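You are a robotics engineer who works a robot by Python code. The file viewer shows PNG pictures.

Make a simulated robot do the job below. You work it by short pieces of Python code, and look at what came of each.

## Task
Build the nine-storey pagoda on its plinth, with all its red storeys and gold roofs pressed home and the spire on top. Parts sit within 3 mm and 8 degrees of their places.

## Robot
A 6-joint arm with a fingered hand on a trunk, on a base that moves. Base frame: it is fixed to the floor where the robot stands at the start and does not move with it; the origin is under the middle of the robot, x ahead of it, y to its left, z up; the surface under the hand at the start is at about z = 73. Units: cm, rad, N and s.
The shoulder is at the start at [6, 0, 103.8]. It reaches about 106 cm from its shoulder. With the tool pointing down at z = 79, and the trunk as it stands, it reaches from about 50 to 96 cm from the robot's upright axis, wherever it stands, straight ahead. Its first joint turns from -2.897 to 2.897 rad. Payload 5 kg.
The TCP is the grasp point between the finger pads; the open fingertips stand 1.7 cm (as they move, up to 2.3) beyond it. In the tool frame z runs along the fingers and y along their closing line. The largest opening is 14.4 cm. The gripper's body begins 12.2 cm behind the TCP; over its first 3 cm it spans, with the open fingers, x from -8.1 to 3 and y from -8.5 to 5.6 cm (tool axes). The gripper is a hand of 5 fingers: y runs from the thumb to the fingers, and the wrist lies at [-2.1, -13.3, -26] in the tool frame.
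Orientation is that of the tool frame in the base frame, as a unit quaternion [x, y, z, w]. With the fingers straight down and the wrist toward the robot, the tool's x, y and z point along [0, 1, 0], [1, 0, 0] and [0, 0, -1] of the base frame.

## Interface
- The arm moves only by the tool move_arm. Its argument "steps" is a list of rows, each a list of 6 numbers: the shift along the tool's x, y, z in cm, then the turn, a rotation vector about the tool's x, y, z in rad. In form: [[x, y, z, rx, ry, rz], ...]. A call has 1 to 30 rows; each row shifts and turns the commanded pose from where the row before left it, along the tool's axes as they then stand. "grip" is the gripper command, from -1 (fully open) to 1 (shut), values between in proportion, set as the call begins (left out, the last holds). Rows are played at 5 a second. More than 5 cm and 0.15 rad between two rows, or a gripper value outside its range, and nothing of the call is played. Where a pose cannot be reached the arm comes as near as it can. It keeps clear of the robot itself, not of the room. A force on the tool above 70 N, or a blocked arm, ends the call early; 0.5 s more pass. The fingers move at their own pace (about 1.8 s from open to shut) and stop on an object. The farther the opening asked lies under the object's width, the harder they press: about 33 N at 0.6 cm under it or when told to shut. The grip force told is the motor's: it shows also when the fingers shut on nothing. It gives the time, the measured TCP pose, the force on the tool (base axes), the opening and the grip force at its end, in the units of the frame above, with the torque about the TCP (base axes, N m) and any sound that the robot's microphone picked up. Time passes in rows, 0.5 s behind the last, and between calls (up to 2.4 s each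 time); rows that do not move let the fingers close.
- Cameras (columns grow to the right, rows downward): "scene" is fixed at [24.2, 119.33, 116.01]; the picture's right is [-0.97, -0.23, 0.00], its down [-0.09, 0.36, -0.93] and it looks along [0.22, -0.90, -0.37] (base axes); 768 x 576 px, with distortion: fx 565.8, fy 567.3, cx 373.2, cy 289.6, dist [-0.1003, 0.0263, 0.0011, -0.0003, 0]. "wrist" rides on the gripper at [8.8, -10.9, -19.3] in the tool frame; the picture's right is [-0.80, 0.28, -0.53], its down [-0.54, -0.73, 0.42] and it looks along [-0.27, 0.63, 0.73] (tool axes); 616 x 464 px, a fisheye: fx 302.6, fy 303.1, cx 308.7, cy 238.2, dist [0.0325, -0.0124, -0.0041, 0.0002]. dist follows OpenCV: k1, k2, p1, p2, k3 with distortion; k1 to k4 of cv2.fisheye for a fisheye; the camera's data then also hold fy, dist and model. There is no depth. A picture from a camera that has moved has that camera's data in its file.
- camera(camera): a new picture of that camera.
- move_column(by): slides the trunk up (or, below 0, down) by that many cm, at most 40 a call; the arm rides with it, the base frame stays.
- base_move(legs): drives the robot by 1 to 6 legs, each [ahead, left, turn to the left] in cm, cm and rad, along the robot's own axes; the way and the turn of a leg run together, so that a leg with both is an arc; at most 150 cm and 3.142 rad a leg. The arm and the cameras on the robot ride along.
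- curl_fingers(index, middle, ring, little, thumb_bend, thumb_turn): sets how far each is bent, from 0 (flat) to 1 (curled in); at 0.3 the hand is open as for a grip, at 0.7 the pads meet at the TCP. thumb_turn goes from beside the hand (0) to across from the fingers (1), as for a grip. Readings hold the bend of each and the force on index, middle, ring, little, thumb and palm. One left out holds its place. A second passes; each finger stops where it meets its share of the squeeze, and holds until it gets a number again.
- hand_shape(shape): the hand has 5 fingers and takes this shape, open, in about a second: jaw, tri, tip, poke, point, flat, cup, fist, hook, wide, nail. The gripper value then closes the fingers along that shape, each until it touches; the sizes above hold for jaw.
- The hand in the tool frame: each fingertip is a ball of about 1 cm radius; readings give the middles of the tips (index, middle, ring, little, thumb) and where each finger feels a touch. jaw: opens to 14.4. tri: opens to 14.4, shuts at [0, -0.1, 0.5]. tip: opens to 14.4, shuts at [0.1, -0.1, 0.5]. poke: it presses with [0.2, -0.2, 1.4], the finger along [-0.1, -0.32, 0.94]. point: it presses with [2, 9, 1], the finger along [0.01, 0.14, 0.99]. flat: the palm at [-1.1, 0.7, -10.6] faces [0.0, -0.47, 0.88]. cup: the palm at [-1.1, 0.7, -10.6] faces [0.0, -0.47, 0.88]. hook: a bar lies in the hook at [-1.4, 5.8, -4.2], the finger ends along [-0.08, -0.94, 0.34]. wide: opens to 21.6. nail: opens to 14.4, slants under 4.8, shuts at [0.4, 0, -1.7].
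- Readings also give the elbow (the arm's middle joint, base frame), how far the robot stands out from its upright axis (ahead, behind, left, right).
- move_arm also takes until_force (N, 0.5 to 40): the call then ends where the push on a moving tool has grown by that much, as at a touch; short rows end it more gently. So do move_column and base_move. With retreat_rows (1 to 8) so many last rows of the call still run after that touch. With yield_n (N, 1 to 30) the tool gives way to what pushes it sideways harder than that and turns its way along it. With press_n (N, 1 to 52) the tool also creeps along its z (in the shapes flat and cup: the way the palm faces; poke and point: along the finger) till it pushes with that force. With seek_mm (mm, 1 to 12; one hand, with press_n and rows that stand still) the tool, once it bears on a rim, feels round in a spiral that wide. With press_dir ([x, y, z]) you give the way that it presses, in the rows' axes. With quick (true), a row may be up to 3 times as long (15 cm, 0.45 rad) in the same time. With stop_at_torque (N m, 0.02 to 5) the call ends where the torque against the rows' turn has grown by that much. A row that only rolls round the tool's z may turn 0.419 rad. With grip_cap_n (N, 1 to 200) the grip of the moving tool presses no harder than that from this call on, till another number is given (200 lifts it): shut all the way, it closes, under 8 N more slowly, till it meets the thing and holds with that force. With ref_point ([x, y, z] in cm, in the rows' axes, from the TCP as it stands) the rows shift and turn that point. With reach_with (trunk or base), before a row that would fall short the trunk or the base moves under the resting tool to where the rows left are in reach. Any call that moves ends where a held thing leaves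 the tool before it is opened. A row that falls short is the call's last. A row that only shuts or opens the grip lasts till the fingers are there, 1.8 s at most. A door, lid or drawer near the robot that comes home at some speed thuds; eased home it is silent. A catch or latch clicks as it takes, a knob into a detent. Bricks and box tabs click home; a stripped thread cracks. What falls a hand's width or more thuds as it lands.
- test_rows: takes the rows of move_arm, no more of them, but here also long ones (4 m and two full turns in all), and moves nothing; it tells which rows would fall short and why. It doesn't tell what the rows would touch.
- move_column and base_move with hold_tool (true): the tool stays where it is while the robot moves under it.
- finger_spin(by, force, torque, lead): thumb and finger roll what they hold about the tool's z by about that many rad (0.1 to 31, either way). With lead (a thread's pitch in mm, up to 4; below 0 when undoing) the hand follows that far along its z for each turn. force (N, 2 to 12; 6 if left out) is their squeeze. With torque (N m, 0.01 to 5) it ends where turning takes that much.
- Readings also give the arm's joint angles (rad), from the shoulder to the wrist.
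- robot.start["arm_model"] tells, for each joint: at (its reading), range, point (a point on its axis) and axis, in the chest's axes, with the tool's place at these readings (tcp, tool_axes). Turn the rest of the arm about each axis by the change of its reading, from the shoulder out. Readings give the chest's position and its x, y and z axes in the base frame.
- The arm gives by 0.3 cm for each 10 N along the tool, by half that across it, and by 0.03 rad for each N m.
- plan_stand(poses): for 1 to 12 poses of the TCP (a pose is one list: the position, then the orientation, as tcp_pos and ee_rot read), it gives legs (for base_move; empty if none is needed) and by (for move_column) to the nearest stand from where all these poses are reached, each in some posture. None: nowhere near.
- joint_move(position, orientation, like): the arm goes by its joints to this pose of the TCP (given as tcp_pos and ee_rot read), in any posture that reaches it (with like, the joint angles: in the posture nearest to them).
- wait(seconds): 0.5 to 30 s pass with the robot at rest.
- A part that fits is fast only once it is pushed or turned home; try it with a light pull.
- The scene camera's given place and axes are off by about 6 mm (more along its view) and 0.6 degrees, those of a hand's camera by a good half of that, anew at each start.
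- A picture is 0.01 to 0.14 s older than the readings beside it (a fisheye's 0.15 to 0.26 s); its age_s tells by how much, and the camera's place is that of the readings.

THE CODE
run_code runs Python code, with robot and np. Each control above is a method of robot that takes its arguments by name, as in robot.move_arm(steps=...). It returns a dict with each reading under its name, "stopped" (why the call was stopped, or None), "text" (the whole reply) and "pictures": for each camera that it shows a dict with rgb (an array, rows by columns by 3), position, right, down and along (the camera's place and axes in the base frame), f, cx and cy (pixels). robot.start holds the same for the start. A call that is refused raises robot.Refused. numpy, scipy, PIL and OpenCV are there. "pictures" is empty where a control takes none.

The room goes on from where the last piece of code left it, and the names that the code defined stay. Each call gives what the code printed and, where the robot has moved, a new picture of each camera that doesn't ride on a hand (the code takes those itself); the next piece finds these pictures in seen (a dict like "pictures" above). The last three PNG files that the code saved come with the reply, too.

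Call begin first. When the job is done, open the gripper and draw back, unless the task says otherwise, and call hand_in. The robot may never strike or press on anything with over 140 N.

Request:
begin()

```text
The code runs in /workdir/runs/start0.
clock: 0.0
tcp_pos: [52.4, -3.67, 100.27]
ee_rot: [0.707, 0.707, 0.0, 0.0]
force: [0.1, 0.0, 0.2]
torque: [0.0, -0.01, 0.06]
width: 14.35
finger_force: 0.1
shape: jaw
bend: [0.3, 0.3, 0.3, 0.3, 0.3, 0.97]
finger forces: [0.0, 0.0, 0.0, 0.1, 0.0, 0.1]
fingertips: [[0.93, 8.02, 0.49], [-1.63, 8.25, 0.53], [-3.85, 8.32, -0.05], [-6.09, 8.07, -2.57], [-0.03, -8.24, 0.28]]
joint angles: [0.175, -0.269, 0.0, 2.248, 0.047, 0.618, -0.476]
elbow: [0.55, 0.94, 139.04]
trunk travel left (down, up): [-44.7, 14.3]
robot x, y, heading: [0.2, -0.18, -0.0]
stands out: [63.2, 31.9, 31.9, 31.9]
chest position: [0.11, -0.03, 103.86]
chest axes: [[1.0, 0.0, -0.0004], [0.0, 1.0, -0.0003], [0.0004, 0.0003, 1.0]]
at 0 s; pictures: scene
```

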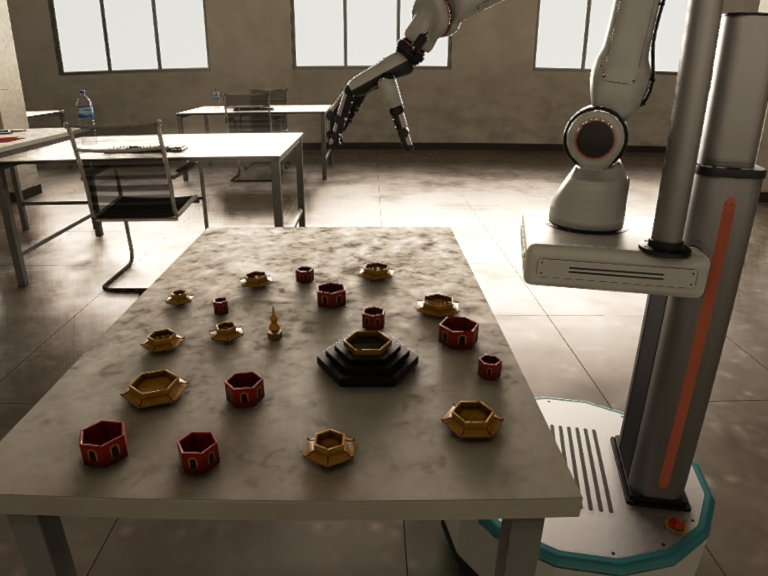

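```python
import numpy as np, cv2, json
from PIL import Image
print({k:(v if k!='pictures' else None) for k,v in robot.start.items()})
r=robot.camera(camera='wrist')
print(r['text'])
p=r['pictures']['wrist']
print({k:v for k,v in p.items() if k!='rgb'})
Image.fromarray(p['rgb']).resize((1232,928),Image.LANCZOS).save('w.png')
s=robot.start['pictures']['scene']
print({k:v for k,v in s.items() if k!='rgb'})
Image.fromarray(s['rgb'][230:510,40:560]).resize((1560,840),Image.LANCZOS).save('s.png')
```

```text
{'stopped': None, 'text': 'clock: 0.0\ntcp_pos: [52.4, -3.67, 100.27]\nee_rot: [0.707, 0.707, 0.0, 0.0]\nforce: [0.1, 0.0, 0.2]\ntorque: [0.0, -0.01, 0.06]\nwidth: 14.35\nfinger_force: 0.1\nshape: jaw\nbend: [0.3, 0.3, 0.3, 0.3, 0.3, 0.97]\nfinger forces: [0.0, 0.0, 0.0, 0.1, 0.0, 0.1]\nfingertips: [[0.93, 8.02, 0.49], [-1.63, 8.25, 0.53], [-3.85, 8.32, -0.05], [-6.09, 8.07, -2.57], [-0.03, -8.24, 0.28]]\njoint angles: [0.175, -0.269, 0.0, 2.248, 0.047, 0.618, -0.476]\nelbow: [0.55, 0.94, 139.04]\ntrunk travel left (down, up): [-44.7, 14.3]\nrobot x, y, heading: [0.2, -0.18, -0.0]\nstands out: [63.2, 31.9, 31.9, 31.9]\nchest position: [0.11, -0.03, 103.86]\nchest axes: [[1.0, 0.0, -0.0004], [0.0, 1.0, -0.0003], [0.0004, 0.0003, 1.0]]', 'clock': 0.0, 'tcp_pos': [52.4, -3.67, 100.27], 'ee_rot': [0.707, 0.707, 0.0, 0.0], 'force': [0.1, 0.0, 0.2], 'torque': [0.0, -0.01, 0.06], 'width': 14.35, 'finger_force': 0.1, 'shape': 'jaw', 'bend': [0.3, 0.3, 0.3, 0.3, 0.3, 0.97], 'finger forces': [0.0, 0.0, 0.0, 0.1, 0.0, 0.1], 'fingertips': [[0.93, 8.02, 0.49], [-1.63, 8.25, 0.53], [-3.85, 8.32, -0.05], [-6.09, 8.07, -2.57], [-0.03, -8.24, 0.28]], 'joint angles': [0.175, -0.269, 0.0, 2.248, 0.047, 0.618, -0.476], 'elbow': [0.55, 0.94, 139.04], 'trunk travel left (down, up)': [-44.7, 14.3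], 'robot x, y, heading': [0.2, -0.18, -0.0], 'stands out': [63.2, 31.9, 31.9, 31.9], 'chest position': [0.11, -0.03, 103.86], 'chest axes': [[1.0, 0.0, -0.0004], [0.0, 1.0, -0.0003], [0.0004, 0.0003, 1.0]], 'pictures': None, 'arm_model': {'at': [0.17506, -0.26913, 0.0, 2.24833, 0.04782, 0.61837, -0.47682], 'range': [[-2.86234, 2.86234], [-1.46608, 2.05949], [0.0, 0.0], [0.03491, 2.56563], [-2.86234, 2.86234], [-2.86234, 2.86234], [-3.00197, 3.00197]], 'point': [[5.97, -0.03, -17.14], [5.96, -0.03, 0.03], [3.18, 0.45, 10.26], [0.4, 0.94, 35.17], [13.8, -1.43, 33.55], [39.01, -5.89, 22.48], [43.23, -5.89, 16.89]], 'axis': [[0.0004, 0.0003, -1.0], [0.1741, 0.9847, 0.0004], [0.0, 0.0, 0.0], [0.1741, 0.9847, 0.0004], [0.9039, -0.1596, -0.3968], [0.6189, 0.769, -0.1601], [0.6021, -0.0004, -0.7984]], 'slides': [False, False, False, False, False, False, False], 'tcp': [52.36, -3.76, -3.54], 'tool_axes': [[0.0006, 1.0, 0.0], [1.0, -0.0006, 0.0004], [0.0004, 0.0, -1.0]]}}
taken
{'position': array([ 41.44,   5.02, 119.47]), 'right': array([ 0.2827, -0.7966,  0.5343]), 'down': array([-0.7263, -0.5417, -0.4233]), 'along': array([ 0.6266, -0.2684, -0.7317]), 'f': 302.6, 'cx': 308.7, 'cy': 238.2, 'fy': 303.1, 'dist': array([ 0.0325, -0.0124, -0.0041,  0.0002]), 'model': 'fisheye', 'age_s': 0.233}
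{'position': array([ 24.2 , 119.33, 116.01]), 'right': array([-0.9728, -0.2317,  0.    ]), 'down': array([-0.0858,  0.3602, -0.9289]), 'along': array([ 0.2153, -0.9036, -0.3703]), 'f': 565.8, 'cx': 373.2, 'cy': 289.6, 'fy': 567.3, 'dist': array([-0.1003,  0.0263,  0.0011, -0.0003,  0.    ]), 'model': 'radial', 'age_s': 0.015}
at 0 s; pictures: w.png, s.png
```

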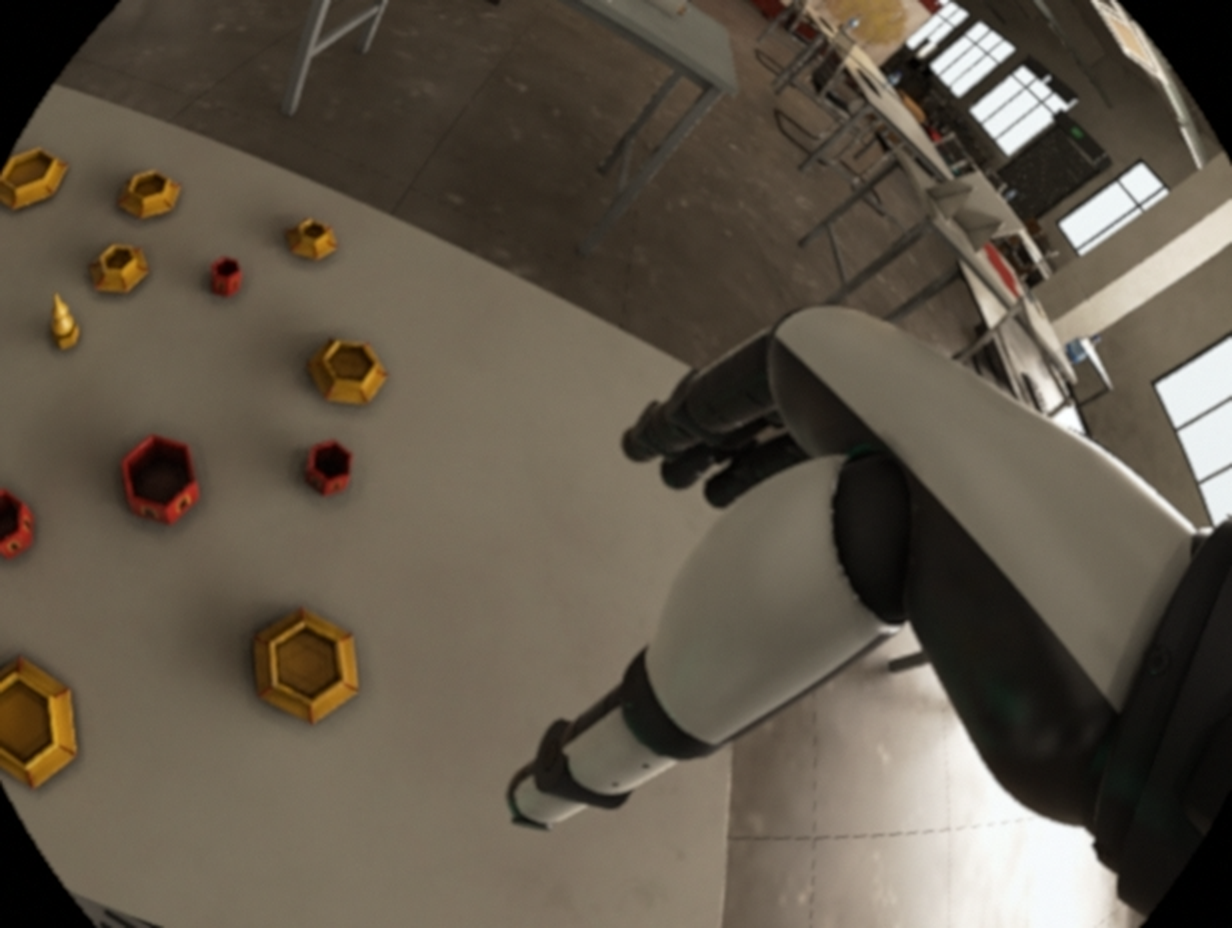

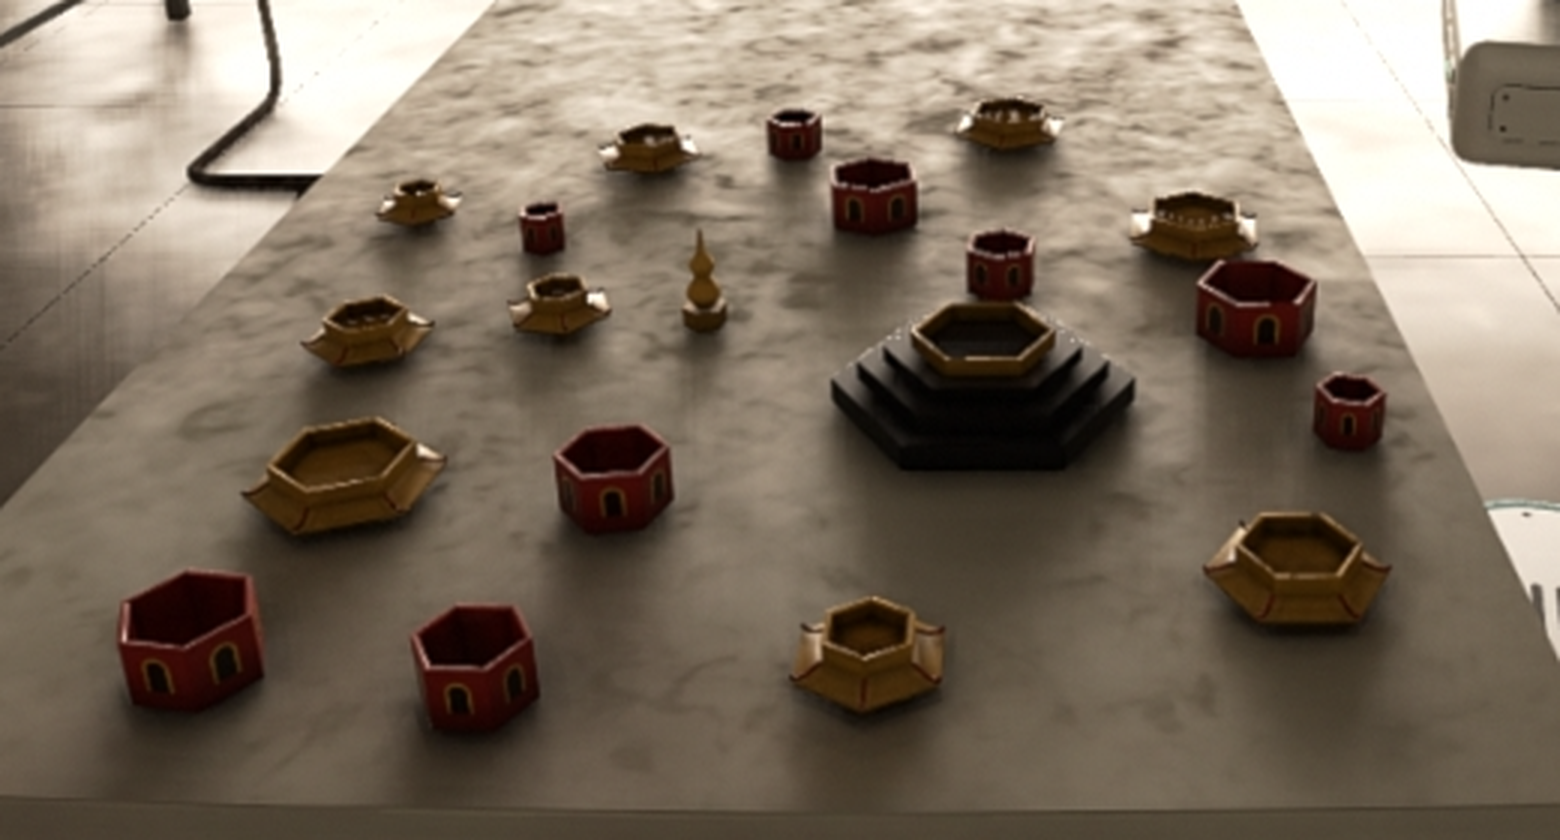

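```python
import time, os
print(os.getcwd())
lib = r'''
import numpy as np, cv2, pickle
from PIL import Image, ImageDraw
from scipy.spatial.transform import Rotation as Rot
from scipy.optimize import least_squares, minimize
def camR(c): return np.array([c['right'],c['down'],c['along']],float)   # rows
def proj(c,P):
    P=np.atleast_2d(np.asarray(P,float))
    X=(P-np.asarray(c['position'],float))@camR(c).T
    d=c['dist']
    if c['model']=='fisheye':
        r=np.hypot(X[:,0],X[:,1]); th=np.arctan2(r,X[:,2])
        td=th*(1+d[0]*th**2+d[1]*th**4+d[2]*th**6+d[3]*th**8)
        s=td/np.maximum(r,1e-9)
        return np.c_[c['f']*X[:,0]*s+c['cx'],c['fy']*X[:,1]*s+c['cy']]
    x=X[:,0]/X[:,2];y=X[:,1]/X[:,2];r2=x*x+y*y
    k=1+d[0]*r2+d[1]*r2**2+d[4]*r2**3
    xd=x*k+2*d[2]*x*y+d[3]*(r2+2*x*x); yd=y*k+d[2]*(r2+2*y*y)+2*d[3]*x*y
    return np.c_[c['f']*xd+c['cx'],c['fy']*yd+c['cy']]
def ray(c,uv):
    uv=np.atleast_2d(np.asarray(uv,float)); d=c['dist']
    xd=(uv[:,0]-c['cx'])/c['f']; yd=(uv[:,1]-c['cy'])/c['fy']
    if c['model']=='fisheye':
        td=np.hypot(xd,yd); th=td.copy()
        for i in range(20): th=td/(1+d[0]*th**2+d[1]*th**4+d[2]*th**6+d[3]*th**8)
        s=np.sin(th)/np.maximum(td,1e-9)
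        X=np.c_[xd*s,yd*s,np.cos(th)]
    else:
        x=xd.copy();y=yd.copy()
        for i in range(20):
            r2=x*x+y*y;k=1+d[0]*r2+d[1]*r2**2+d[4]*r2**3
            x,y=(xd-2*d[2]*x*y-d[3]*(r2+2*x*x))/k,(yd-d[2]*(r2+2*y*y)-2*d[3]*x*y)/k
        X=np.c_[x,y,np.ones_like(x)]; X/=np.linalg.norm(X,axis=1)[:,None]
    return X@np.linalg.inv(camR(c)).T
def onz(c,uv,z):
    D=ray(c,uv); p=np.asarray(c['position'],float)
    return p+D*((z-p[2])/D[:,2])[:,None]
def ortho(c,x0,x1,y0,y1,z,s=20):
    # top view: up = +x, left = +y
    xs=np.arange(x1,x0,-1/s); ys=np.arange(y1,y0,-1/s)
    X,Y=np.meshgrid(xs,ys,indexing='ij')
    uv=proj(c,np.c_[X.ravel(),Y.ravel(),np.full(X.size,z)]).astype(np.float32)
    return cv2.remap(c['rgb'],uv[:,0].reshape(X.shape),uv[:,1].reshape(X.shape),cv2.INTER_CUBIC)
'''
open('lib.py','w').write(lib); exec(lib)
S0=robot.start['pictures']['scene']
W0=p
pts={'Sa':(305,277),'Sb':(331,299),'Sc':(373,322),'Sd':(220,310),'Se':(458,338),'Sf':(489,372),'Sg':(244,396),'Sh':(104,452),'Si':(199,461),
'Ra':(376,273),'Rb':(256,282),'Rc':(179,299),'Rd':(438,308),'Re':(162,343),'Rf':(226,334),'Rg':(154,393),'Rh':(472,423),'Ri':(329,452),'spire':(275,337),'plinth':(368,365)}
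for k,v in pts.items(): print(k,onz(S0,v,73.5)[0].round(1))
print(onz(S0,[(0,497),(580,497),(452,227),(205,227)],73))
```

```text
/workdir/runs/start0
Sa [64.9 11.9 73.5]
Sb [55.8 22.3 73.5]
Sc [45.4 30.7 73.5]
Sd [74.5 32.2 73.5]
Se [30.  33.5 73.5]
Sf [24.4 43.8 73.5]
Sg [57.1 58.4 73.5]
Sh [68.2 74.2 73.5]
Si [56.2 72.6 73.5]
Ra [50.6  5.9 73.5]
Rb [74.  17.1 73.5]
Rc [85.  29.3 73.5]
Rd [34.9 21.8 73.5]
Re [77.5 46.9 73.5]
Rf [68.6 41.2 73.5]
Rg [69.9 60.9 73.5]
Rh [25.9 57.5 73.5]
Ri [42.  67.3 73.5]
spire [60.  40.3 73.5]
plinth [42.5 45.9 73.5]
[[ 74.94564355  83.63500015  73.        ]
 [ 13.31302501  68.11556011  73.        ]
 [ 38.47888961 -37.64855496  73.        ]
 [107.5809717  -21.69627004  73.        ]]
at 0 s; pictures: none, as the robot has not moved
```

```python
lib2 = r'''
ST={}
PICS=[]
def upd(r):
    if 'tcp_pos' in r:
        ST['r']=r; ST['p']=np.array(r['tcp_pos'],float); ST['R']=Rot.from_quat(r['ee_rot']).as_matrix()
    return r
R0=np.array([[0,1,0],[1,0,0],[0,0,-1.]])
def Rz(deg): return Rot.from_euler('z',deg,degrees=True).as_matrix()
def Rdown(yaw): return Rz(yaw)@R0     # tool y points along heading yaw (deg)
def yaw_of(R): return np.degrees(np.arctan2(R[1,1],R[0,1]))
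def rows_to(p0,Ra,p1,Rb,step=4.0,astep=0.12,n=None):
    p0=np.array(p0,float);p1=np.array(p1,float)
    rv=Rot.from_matrix(Ra.T@Rb).as_rotvec()
    if n is None: n=int(max(1,np.ceil(np.linalg.norm(p1-p0)/step),np.ceil(np.linalg.norm(rv)/astep)))
    rows=[];R=Ra.copy()
    for i in range(n):
        rows.append([float(v) for v in list(R.T@(p1-p0)/n)+list(rv/n)])
        R=R@Rot.from_rotvec(rv/n).as_matrix()
    return rows
def brief(r):
    R=Rot.from_quat(r['ee_rot']).as_matrix()
    s='p=%s yaw=%.1f zax=%s F=%s w=%s ff=%s'%(r['tcp_pos'],yaw_of(R),R[:2,2].round(3),r['force'],r['width'],r['finger_force'])
    if r.get('stopped'): s+=' STOP:'+str(r['stopped'])
    for l in r['text'].split('\n'):
        k=l.split(':')[0]
        if k not in ('clock','tcp_pos','ee_rot','force','torque','width','finger_force','shape','bend','finger forces','fingertips','joint angles','elbow','trunk travel left (down, up)','robot x, y, heading','stands out','chest position','chest axes'): s+=' | '+l
    return s
def goto(p,R=None,step=4.0,astep=0.12,say=True,**kw):
    if R is None: R=ST['R']
    rows=rows_to(ST['p'],ST['R'],p,R,step,astep)
    for i in range(0,len(rows),30):
        r=upd(robot.move_arm(steps=rows[i:i+30],**kw))
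        if r['stopped']: break
    if say: print(brief(r))
    return r
def test(p,R):
    return robot.test_rows(steps=rows_to(ST['p'],ST['R'],p,R,n=10))['text']
def snap(cam='wrist',tag=''):
    c=robot.camera(camera=cam)['pictures'][cam]
    c=dict(c); c['tag']=tag; c['cam']=cam; c['tcp']=ST['p'].copy(); c['Rt']=ST['R'].copy(); c['r']={k:v for k,v in ST['r'].items() if k!='pictures'}
    c['id']=len(PICS); PICS.append(c); return c
def save(a,name,k=1):
    im=Image.fromarray(np.ascontiguousarray(a))
    if k!=1: im=im.resize((int(im.width*k),int(im.height*k)),Image.LANCZOS)
    im.save(name)
'''
open('lib2.py','w').write(lib2); exec(lib2)
upd(robot.start)
for pp,yw in [((52,25,100),20),((45,46,100),45),((60,60,95),45),((68,74,76),47),((35,22,76),32),((30,33.5,76),48),((24.4,43.8,76),60),((85,29,76),20),((42.5,45.9,125),47)]:
    print(pp,yw,test(pp,Rdown(yw)))
```

```text
(52, 25, 100) 20 every row is in reach
fingertips at the last pose, as now bent (base frame): [[59.3, 28.6, 99.4], [60.3, 26.2, 99.3], [61.1, 24.1, 99.9], [61.6, 21.9, 102.6], [44.2, 22.1, 99.6]]
(45, 46, 100) 45 every row is in reach
fingertips at the last pose, as now bent (base frame): [[50.1, 52.3, 99.4], [52.0, 50.6, 99.3], [53.7, 49.0, 99.9], [55.0, 47.3, 102.5], [39.2, 40.1, 99.6]]
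(60, 60, 95) 45 every row is in reach
fingertips at the last pose, as now bent (base frame): [[65.1, 66.3, 94.4], [67.0, 64.6, 94.3], [68.7, 63.0, 94.9], [70.0, 61.3, 97.5], [54.2, 54.1, 94.6]]
(68, 74, 76) 47 would fall short: row 10 (row 10: the arm is stretched; short by 7.2 cm and 0.07 rad; no clear posture reaches the last pose from here; it does with the base 14.1 cm ahead and 14.1 to the left; with reach_with the robot looks for a place from which the rows are in reach)
fingertips at the last pose, as now bent (base frame): [[72.9, 80.4, 75.4], [74.8, 78.8, 75.3], [76.6, 77.3, 75.9], [78.0, 75.6, 78.5], [62.4, 67.8, 75.6]]
(35, 22, 76) 32 would fall short: row 5, 6, 7, 8, 9, 10 (row 5: joint 3 at its end (1 is at the shoulder); short by 3.7 cm and 0.052 rad; no clear posture reaches the last pose from here; it does with the base -10.0 cm ahead and 0.0 to the left; it does with the tool turned by [-0.14, 0.227, 0.0] rad about the base axes; with reach_with the robot looks for a place from which the rows are in reach)
fingertips at the last pose, as now bent (base frame): [[41.4, 27.0, 75.4], [42.8, 24.9, 75.3], [44.1, 23.0, 75.9], [45.0, 21.0, 78.6], [28.0, 17.6, 75.7]]
(30, 33.5, 76) 48 would fall short: row 4, 5, 6, 7, 8 (row 4: joint 3 at its end (1 is at the shoulder); short by 1.3 cm and 0.017 rad; the last pose is in reach with the trunk moved by 10.0 cm; with reach_with the robot looks for a place from which the rows are in reach)
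fingertips at the last pose, as now bent (base frame): [[34.8, 40.1, 75.4], [36.7, 38.5, 75.3], [38.5, 37.0, 75.9], [39.9, 35.3, 78.5], [24.5, 27.3, 75.6]]
(24.4, 43.8, 76) 60 would fall short: row 4, 5, 6, 7, 8, 9, 10 (row 4: joint 3 at its end (1 is at the shoulder); short by 4.1 cm and 0.07 rad; another posture of the arm reaches the last pose; with reach_with the robot looks for a place from which the rows are in reach)
fingertips at the last pose, as now bent (base frame): [[27.7, 51.2, 75.4], [29.9, 50.0, 75.3], [31.9, 49.0, 75.9], [33.7, 47.6, 78.5], [20.2, 36.6, 75.6]]
(85, 29, 76) 20 every row is in reach
fingertips at the last pose, as now bent (base frame): [[92.3, 32.5, 75.4], [93.3, 30.2, 75.3], [94.1, 28.1, 75.9], [94.6, 25.9, 78.5], [77.2, 26.1, 75.6]]
(42.5, 45.9, 125) 47 every row is in reach
fingertips at the last pose, as now bent (base frame): [[47.4, 52.4, 124.4], [49.3, 50.8, 124.3], [51.0, 49.3, 124.9], [52.4, 47.5, 127.5], [36.9, 39.8, 124.6]]
at 0 s; pictures: scene
```

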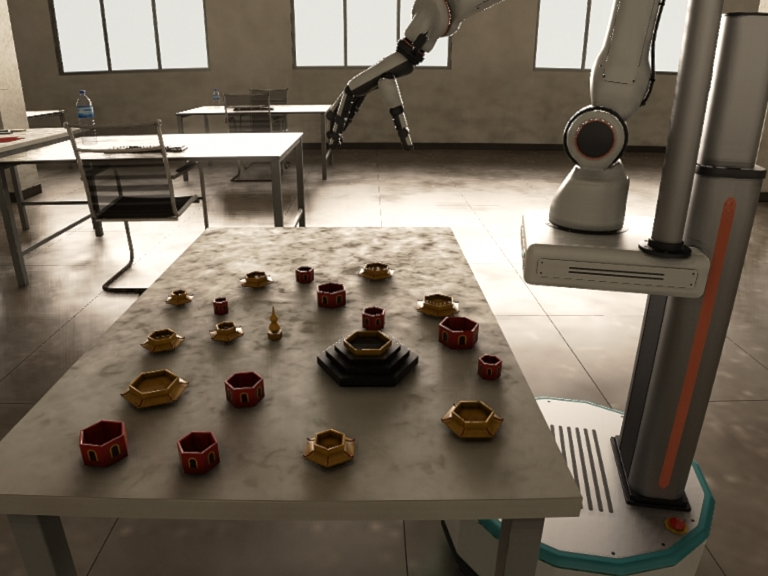

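```python
goto((55,5,92),Rdown(5)); snap(tag='sv')
goto((60,22,90),Rdown(20)); snap(tag='sv')
goto((56,40,90),Rdown(35)); snap(tag='sv')
for i in range(3): save(PICS[i]['rgb'],f'w{i}.png',2)
print(ST['r']['text'])
```

```text
p=[55.04, 5.18, 91.69] yaw=4.9 zax=[-0.004  0.001] F=[0.4, 0.3, 0.6] w=14.38 ff=0.0 | joints allow a turn about the tool's z of: [0.0, 0.0]
p=[59.86, 21.71, 90.1] yaw=19.8 zax=[ 0.007 -0.005] F=[-0.1, -0.4, 0.2] w=14.38 ff=0.0 | joints allow a turn about the tool's z of: [0.0, 0.0]
p=[55.93, 39.87, 90.33] yaw=35.2 zax=[0. 0.] F=[-0.2, -0.4, -0.3] w=14.38 ff=0.0 | joints allow a turn about the tool's z of: [0.0, 0.0]
clock: 5.1
tcp_pos: [55.93, 39.87, 90.33]
ee_rot: [0.46, 0.888, 0.0, 0.0]
force: [-0.2, -0.4, -0.3]
torque: [0.03, 0.06, 0.03]
width: 14.38
finger_force: 0.0
shape: jaw
bend: [0.3, 0.3, 0.3, 0.3, 0.3, 0.97]
finger forces: [0.0, 0.0, 0.0, 0.1, 0.0, 0.0]
fingertips: [[0.93, 8.02, 0.49], [-1.63, 8.25, 0.53], [-3.85, 8.32, -0.05], [-6.13, 7.98, -2.64], [-0.03, -8.24, 0.28]]
joint angles: [-0.646, 0.305, 0.0, 1.866, -0.15, 0.375, -0.016]
elbow: [17.43, 8.78, 136.28]
joints allow a turn about the tool's z of: [0.0, 0.0]
trunk travel left (down, up): [-44.7, 14.3]
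robot x, y, heading: [0.2, -0.18, -0.0]
stands out: [67.5, 31.9, 46.9, 31.9]
chest position: [0.2, 0.08, 103.86]
chest axes: [[1.0, -0.0001, -0.0008], [0.0001, 1.0, -0.0013], [0.0008, 0.0013, 1.0]]
at 5 s; pictures: scene, w0.png, w1.png, w2.png
```

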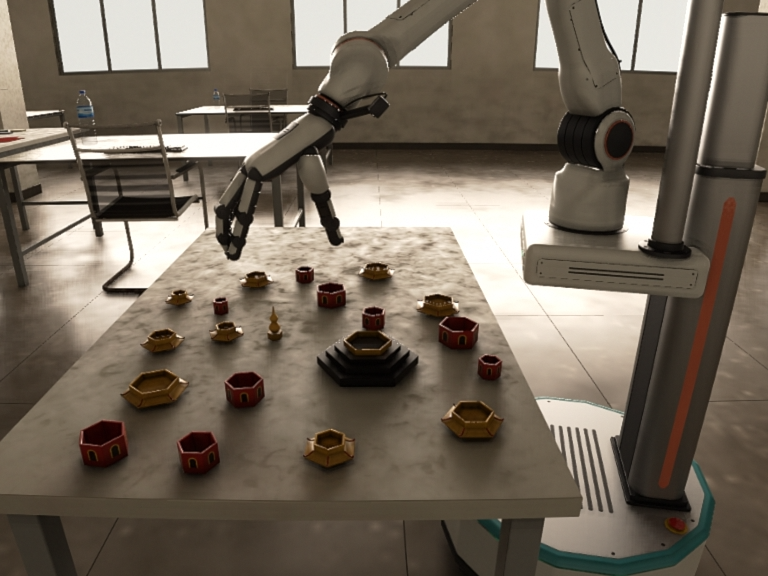

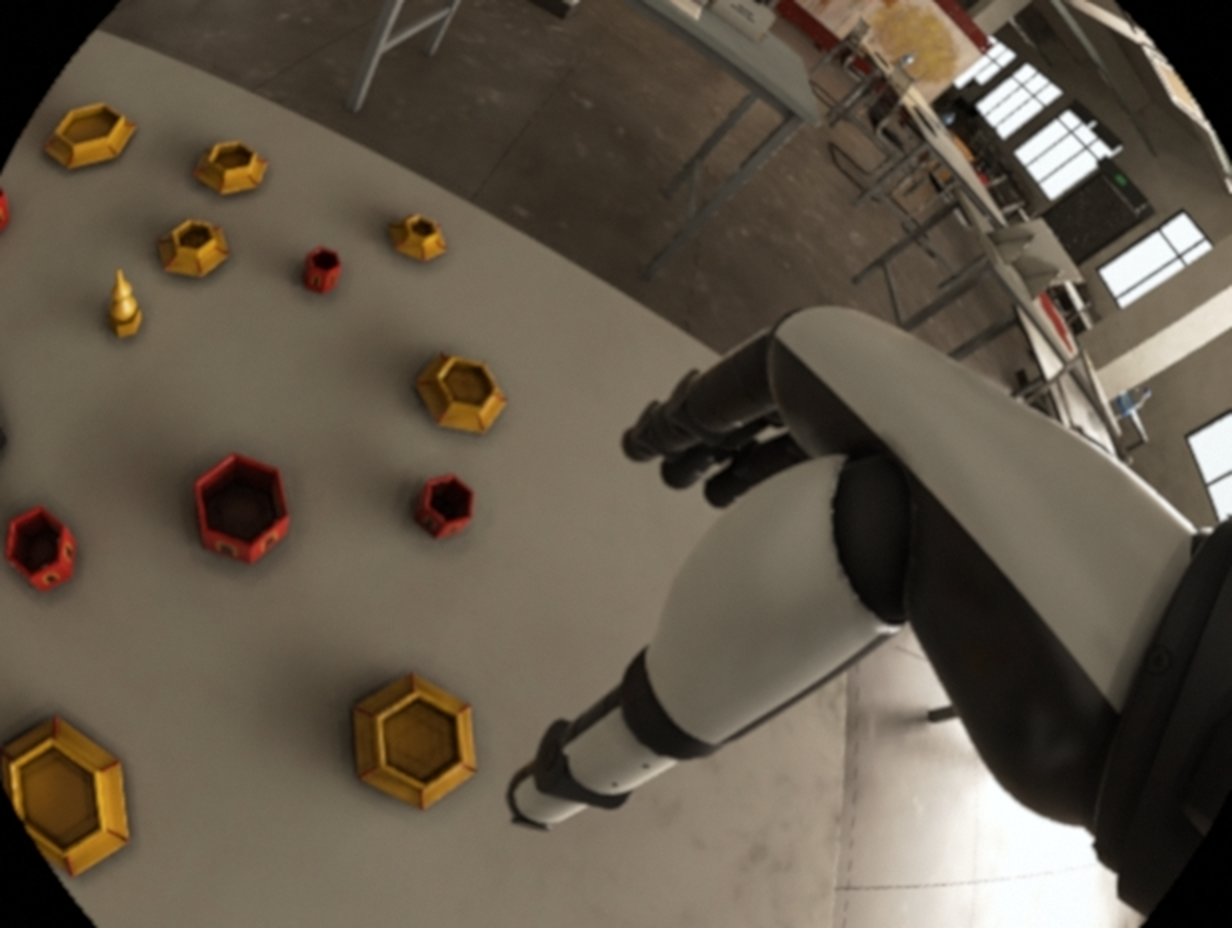

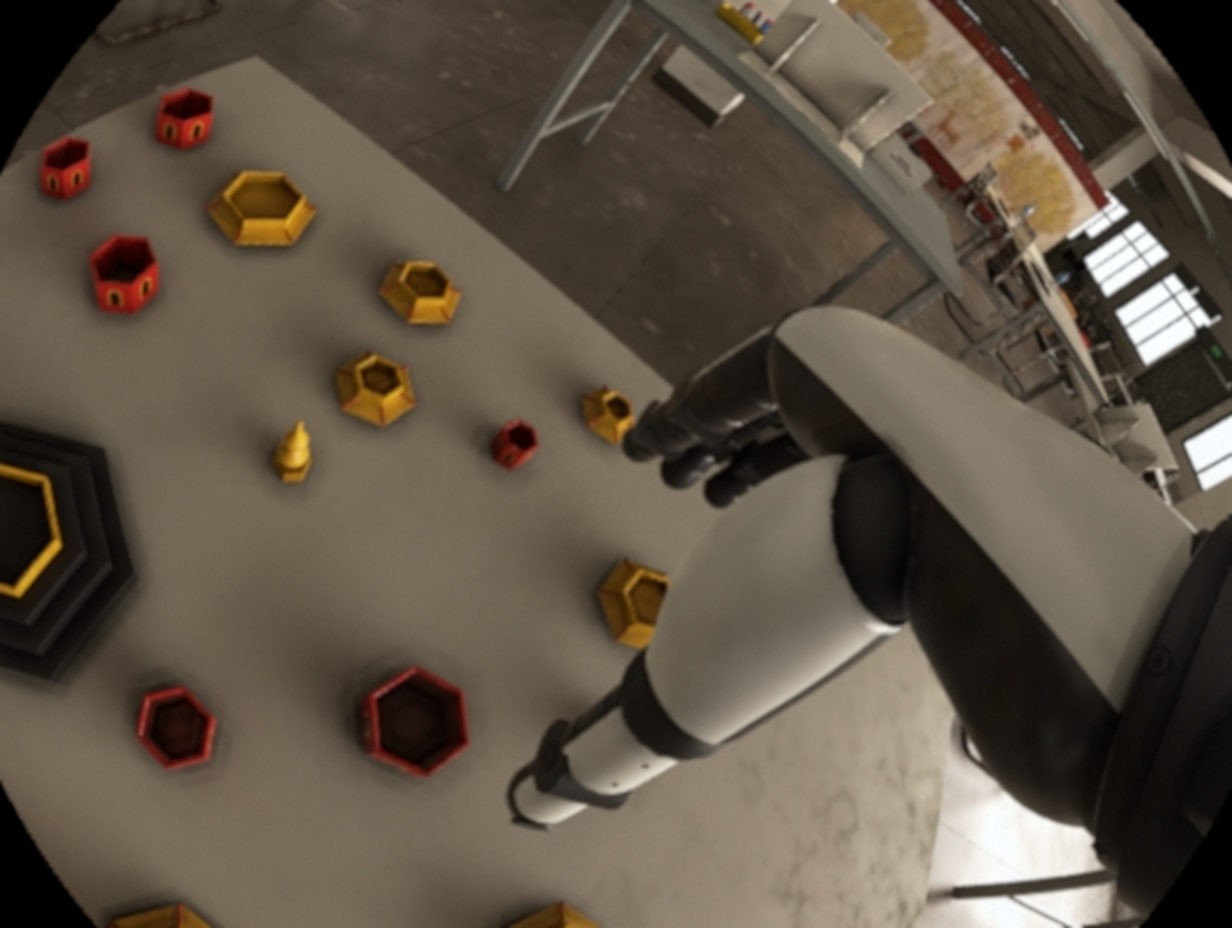

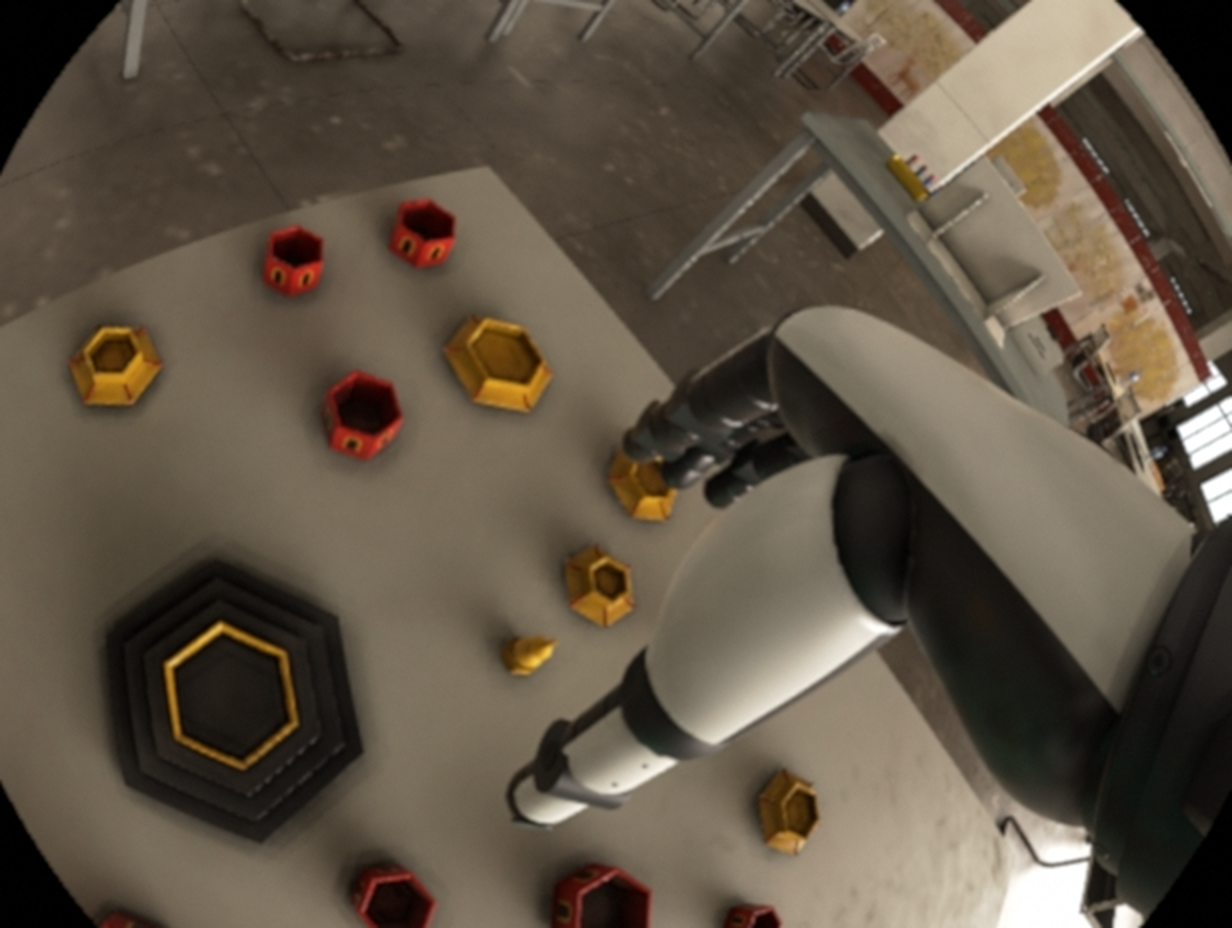

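```python
def safe_goto(p,R,**kw):
    t=test(p,R)
    if not t.startswith('every row'):
        print('SKIP',p,t[:200]); return None
    return goto(p,R,**kw)
for pp,yw in [((70,38,88),25),((68,55,88),40),((62,62,88),50),((48,62,88),55),((36,60,88),60),((38,48,88),45),((44,36,90),30),((50,22,92),20),((70,12,88),10),((82,22,88),15)]:
    if safe_goto(pp,Rdown(yw)) is not None:
        robot.wait(seconds=0.5); upd(robot.wait(seconds=0.5)); snap(tag='sv')
n=len(PICS);print(n)
ims=[PICS[i]['rgb'] for i in range(3,n)]
while len(ims)%4: ims.append(np.zeros_like(ims[0]))
for j in range(0,len(ims),4):
    save(np.vstack([np.hstack(ims[j:j+2]),np.hstack(ims[j+2:j+4])]),f'w{j//4}.png')
```

```text
p=[70.2, 38.03, 87.76] yaw=25.2 zax=[-0.011  0.002] F=[0.2, -0.7, 0.5] w=14.38 ff=0.1 | joints allow a turn about the tool's z of: [0.0, 0.0]
p=[67.98, 55.16, 88.3] yaw=40.1 zax=[0.006 0.004] F=[-1.1, -0.8, -0.2] w=14.38 ff=0.1 | joints allow a turn about the tool's z of: [1.047, -0.873]
p=[61.86, 62.11, 87.88] yaw=49.8 zax=[ 0.002 -0.007] F=[-1.2, -0.4, 1.1] w=14.39 ff=0.0 | joints allow a turn about the tool's z of: [1.047, -0.698]
p=[48.08, 61.75, 88.03] yaw=55.0 zax=[ 0.001 -0.003] F=[-0.1, -0.1, 0.2] w=14.39 ff=0.1 | joints allow a turn about the tool's z of: [0.0, 0.0]
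p=[36.05, 60.06, 88.12] yaw=60.1 zax=[-0.003  0.003] F=[-0.2, 0.5, 0.1] w=14.39 ff=0.2 | joints allow a turn about the tool's z of: [0.0, 0.0]
p=[38.0, 48.13, 87.82] yaw=45.1 zax=[0.005 0.007] F=[-0.4, 1.3, 0.3] w=14.39 ff=0.0 | joints allow a turn about the tool's z of: [0.0, 0.0]
p=[44.06, 36.01, 90.01] yaw=30.0 zax=[-0.003 -0.001] F=[-0.4, 0.0, -0.6] w=14.39 ff=0.1 | joints allow a turn about the tool's z of: [3.665, 0.0]
p=[49.79, 21.88, 91.92] yaw=20.0 zax=[-0.005  0.006] F=[0.0, 0.0, 0.4] w=14.39 ff=0.1 | joints allow a turn about the tool's z of: [0.0, 0.0]
p=[70.04, 12.14, 87.97] yaw=10.1 zax=[-0.004  0.001] F=[-0.1, -0.2, 0.0] w=14.39 ff=0.0 | joints allow a turn about the tool's z of: [0.0, 0.0]
p=[82.03, 22.0, 88.29] yaw=15.0 zax=[-0.008  0.003] F=[-0.3, -0.6, 0.0] w=14.39 ff=0.1 | joints allow a turn about the tool's z of: [1.222, -1.047]
13
at 30 s; pictures: scene, w0.png, w1.png, w2.png
```

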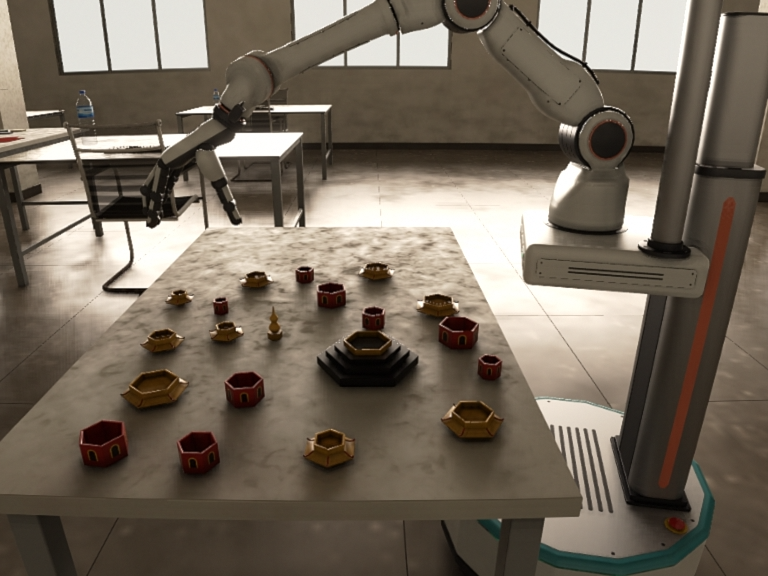

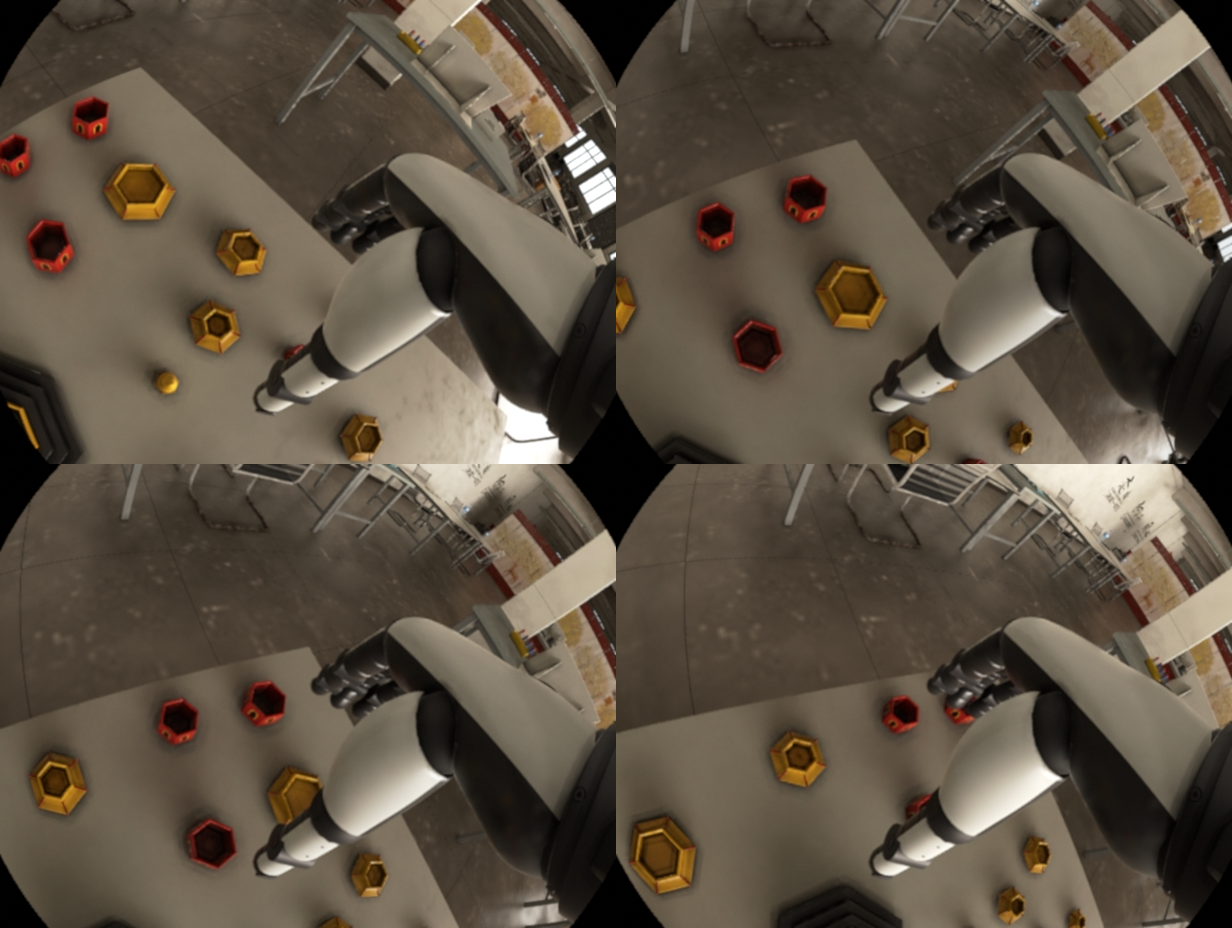

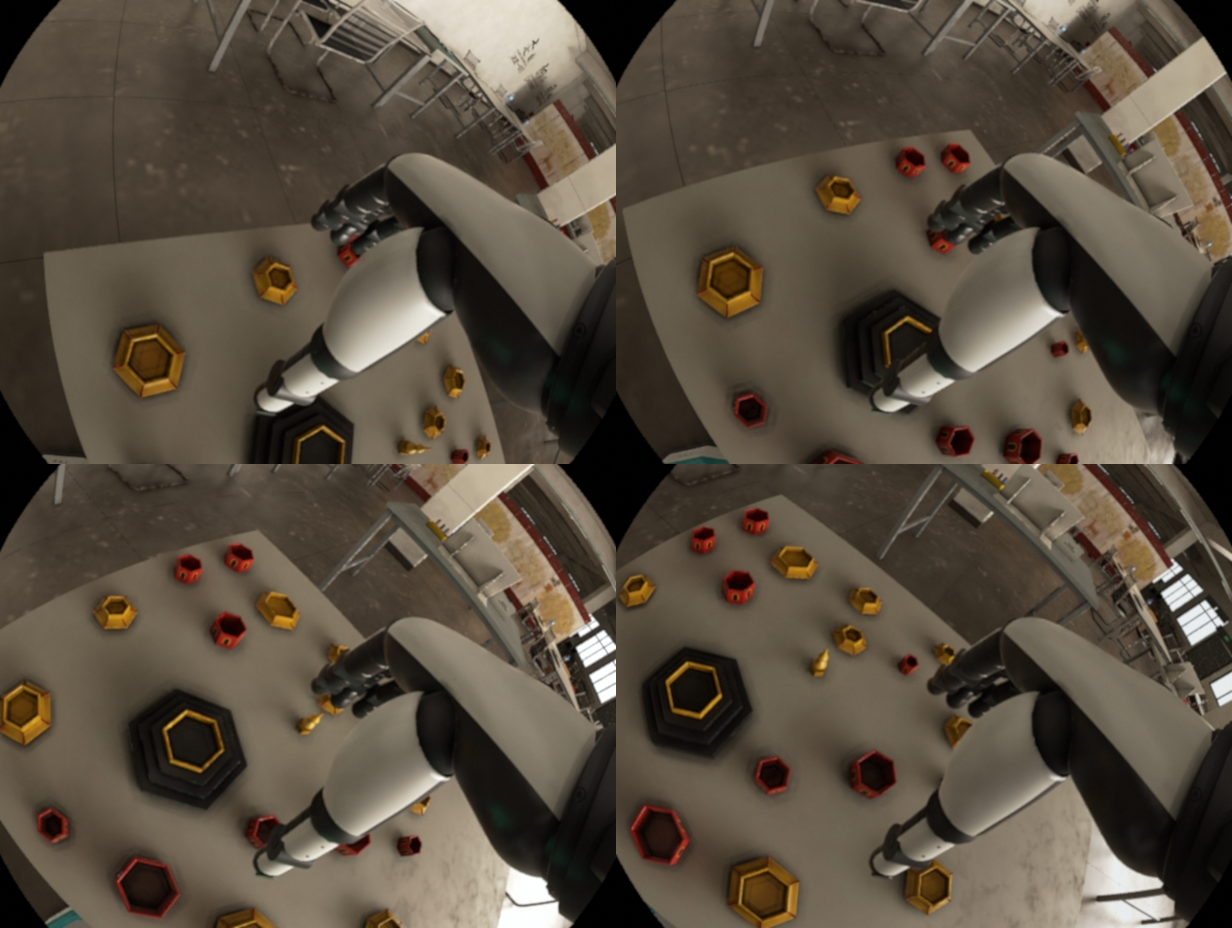

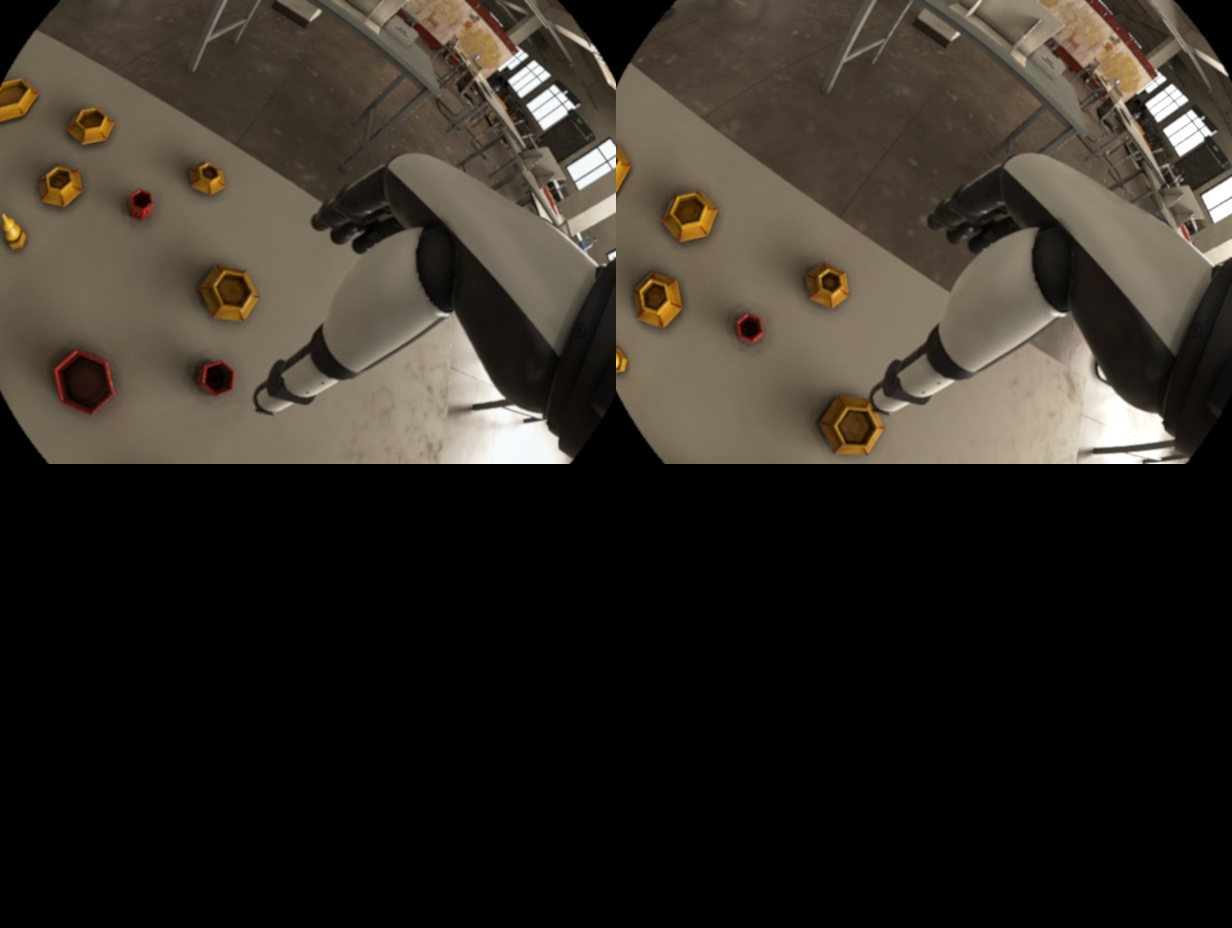

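```python
def crop(c,uv,h=30,k=8):
    u,v=int(round(uv[0])),int(round(uv[1]))
    a=cv2.copyMakeBorder(c['rgb'],h,h,h,h,cv2.BORDER_CONSTANT)[max(v,0):max(v,0)+2*h,max(u,0):max(u,0)+2*h]
    if a.shape[:2]!=(2*h,2*h): a=np.zeros((2*h,2*h,3),np.uint8)
    return cv2.resize(a,None,fx=k,fy=k,interpolation=cv2.INTER_CUBIC)
def grid(ims,n):
    ims=list(ims)
    while len(ims)%n: ims.append(np.zeros_like(ims[0]))
    return np.vstack([np.hstack(ims[j:j+n]) for j in range(0,len(ims),n)])
def gam(a,g=0.65): return (255*(a/255.)**g).astype(np.uint8)
sc=[robot.camera(camera='scene')['pictures']['scene'] for i in range(6)]
SA=dict(sc[0]); SA['rgb']=np.mean([s['rgb'] for s in sc],0).round().astype(np.uint8)
print(np.abs(sc[0]['rgb'].astype(int)-sc[1]['rgb']).mean())
save(gam(grid([crop(SA,uv,40,6) for uv in [(329,447),(472,419),(154,388),(104,442),(368,350),(275,322)]],3)),'a.png')
save(gam(grid([crop(PICS[3],(140,190),40,6),crop(PICS[7],(150,360),40,6),crop(PICS[4],(141,346),40,6),crop(PICS[0],(207,370),40,6),crop(PICS[9],(195,275),40,6),crop(PICS[0],(65,145),40,6)],3)),'b.png')
```

```text
0.8023244598765432
at 30 s; pictures: a.png, b.png
```

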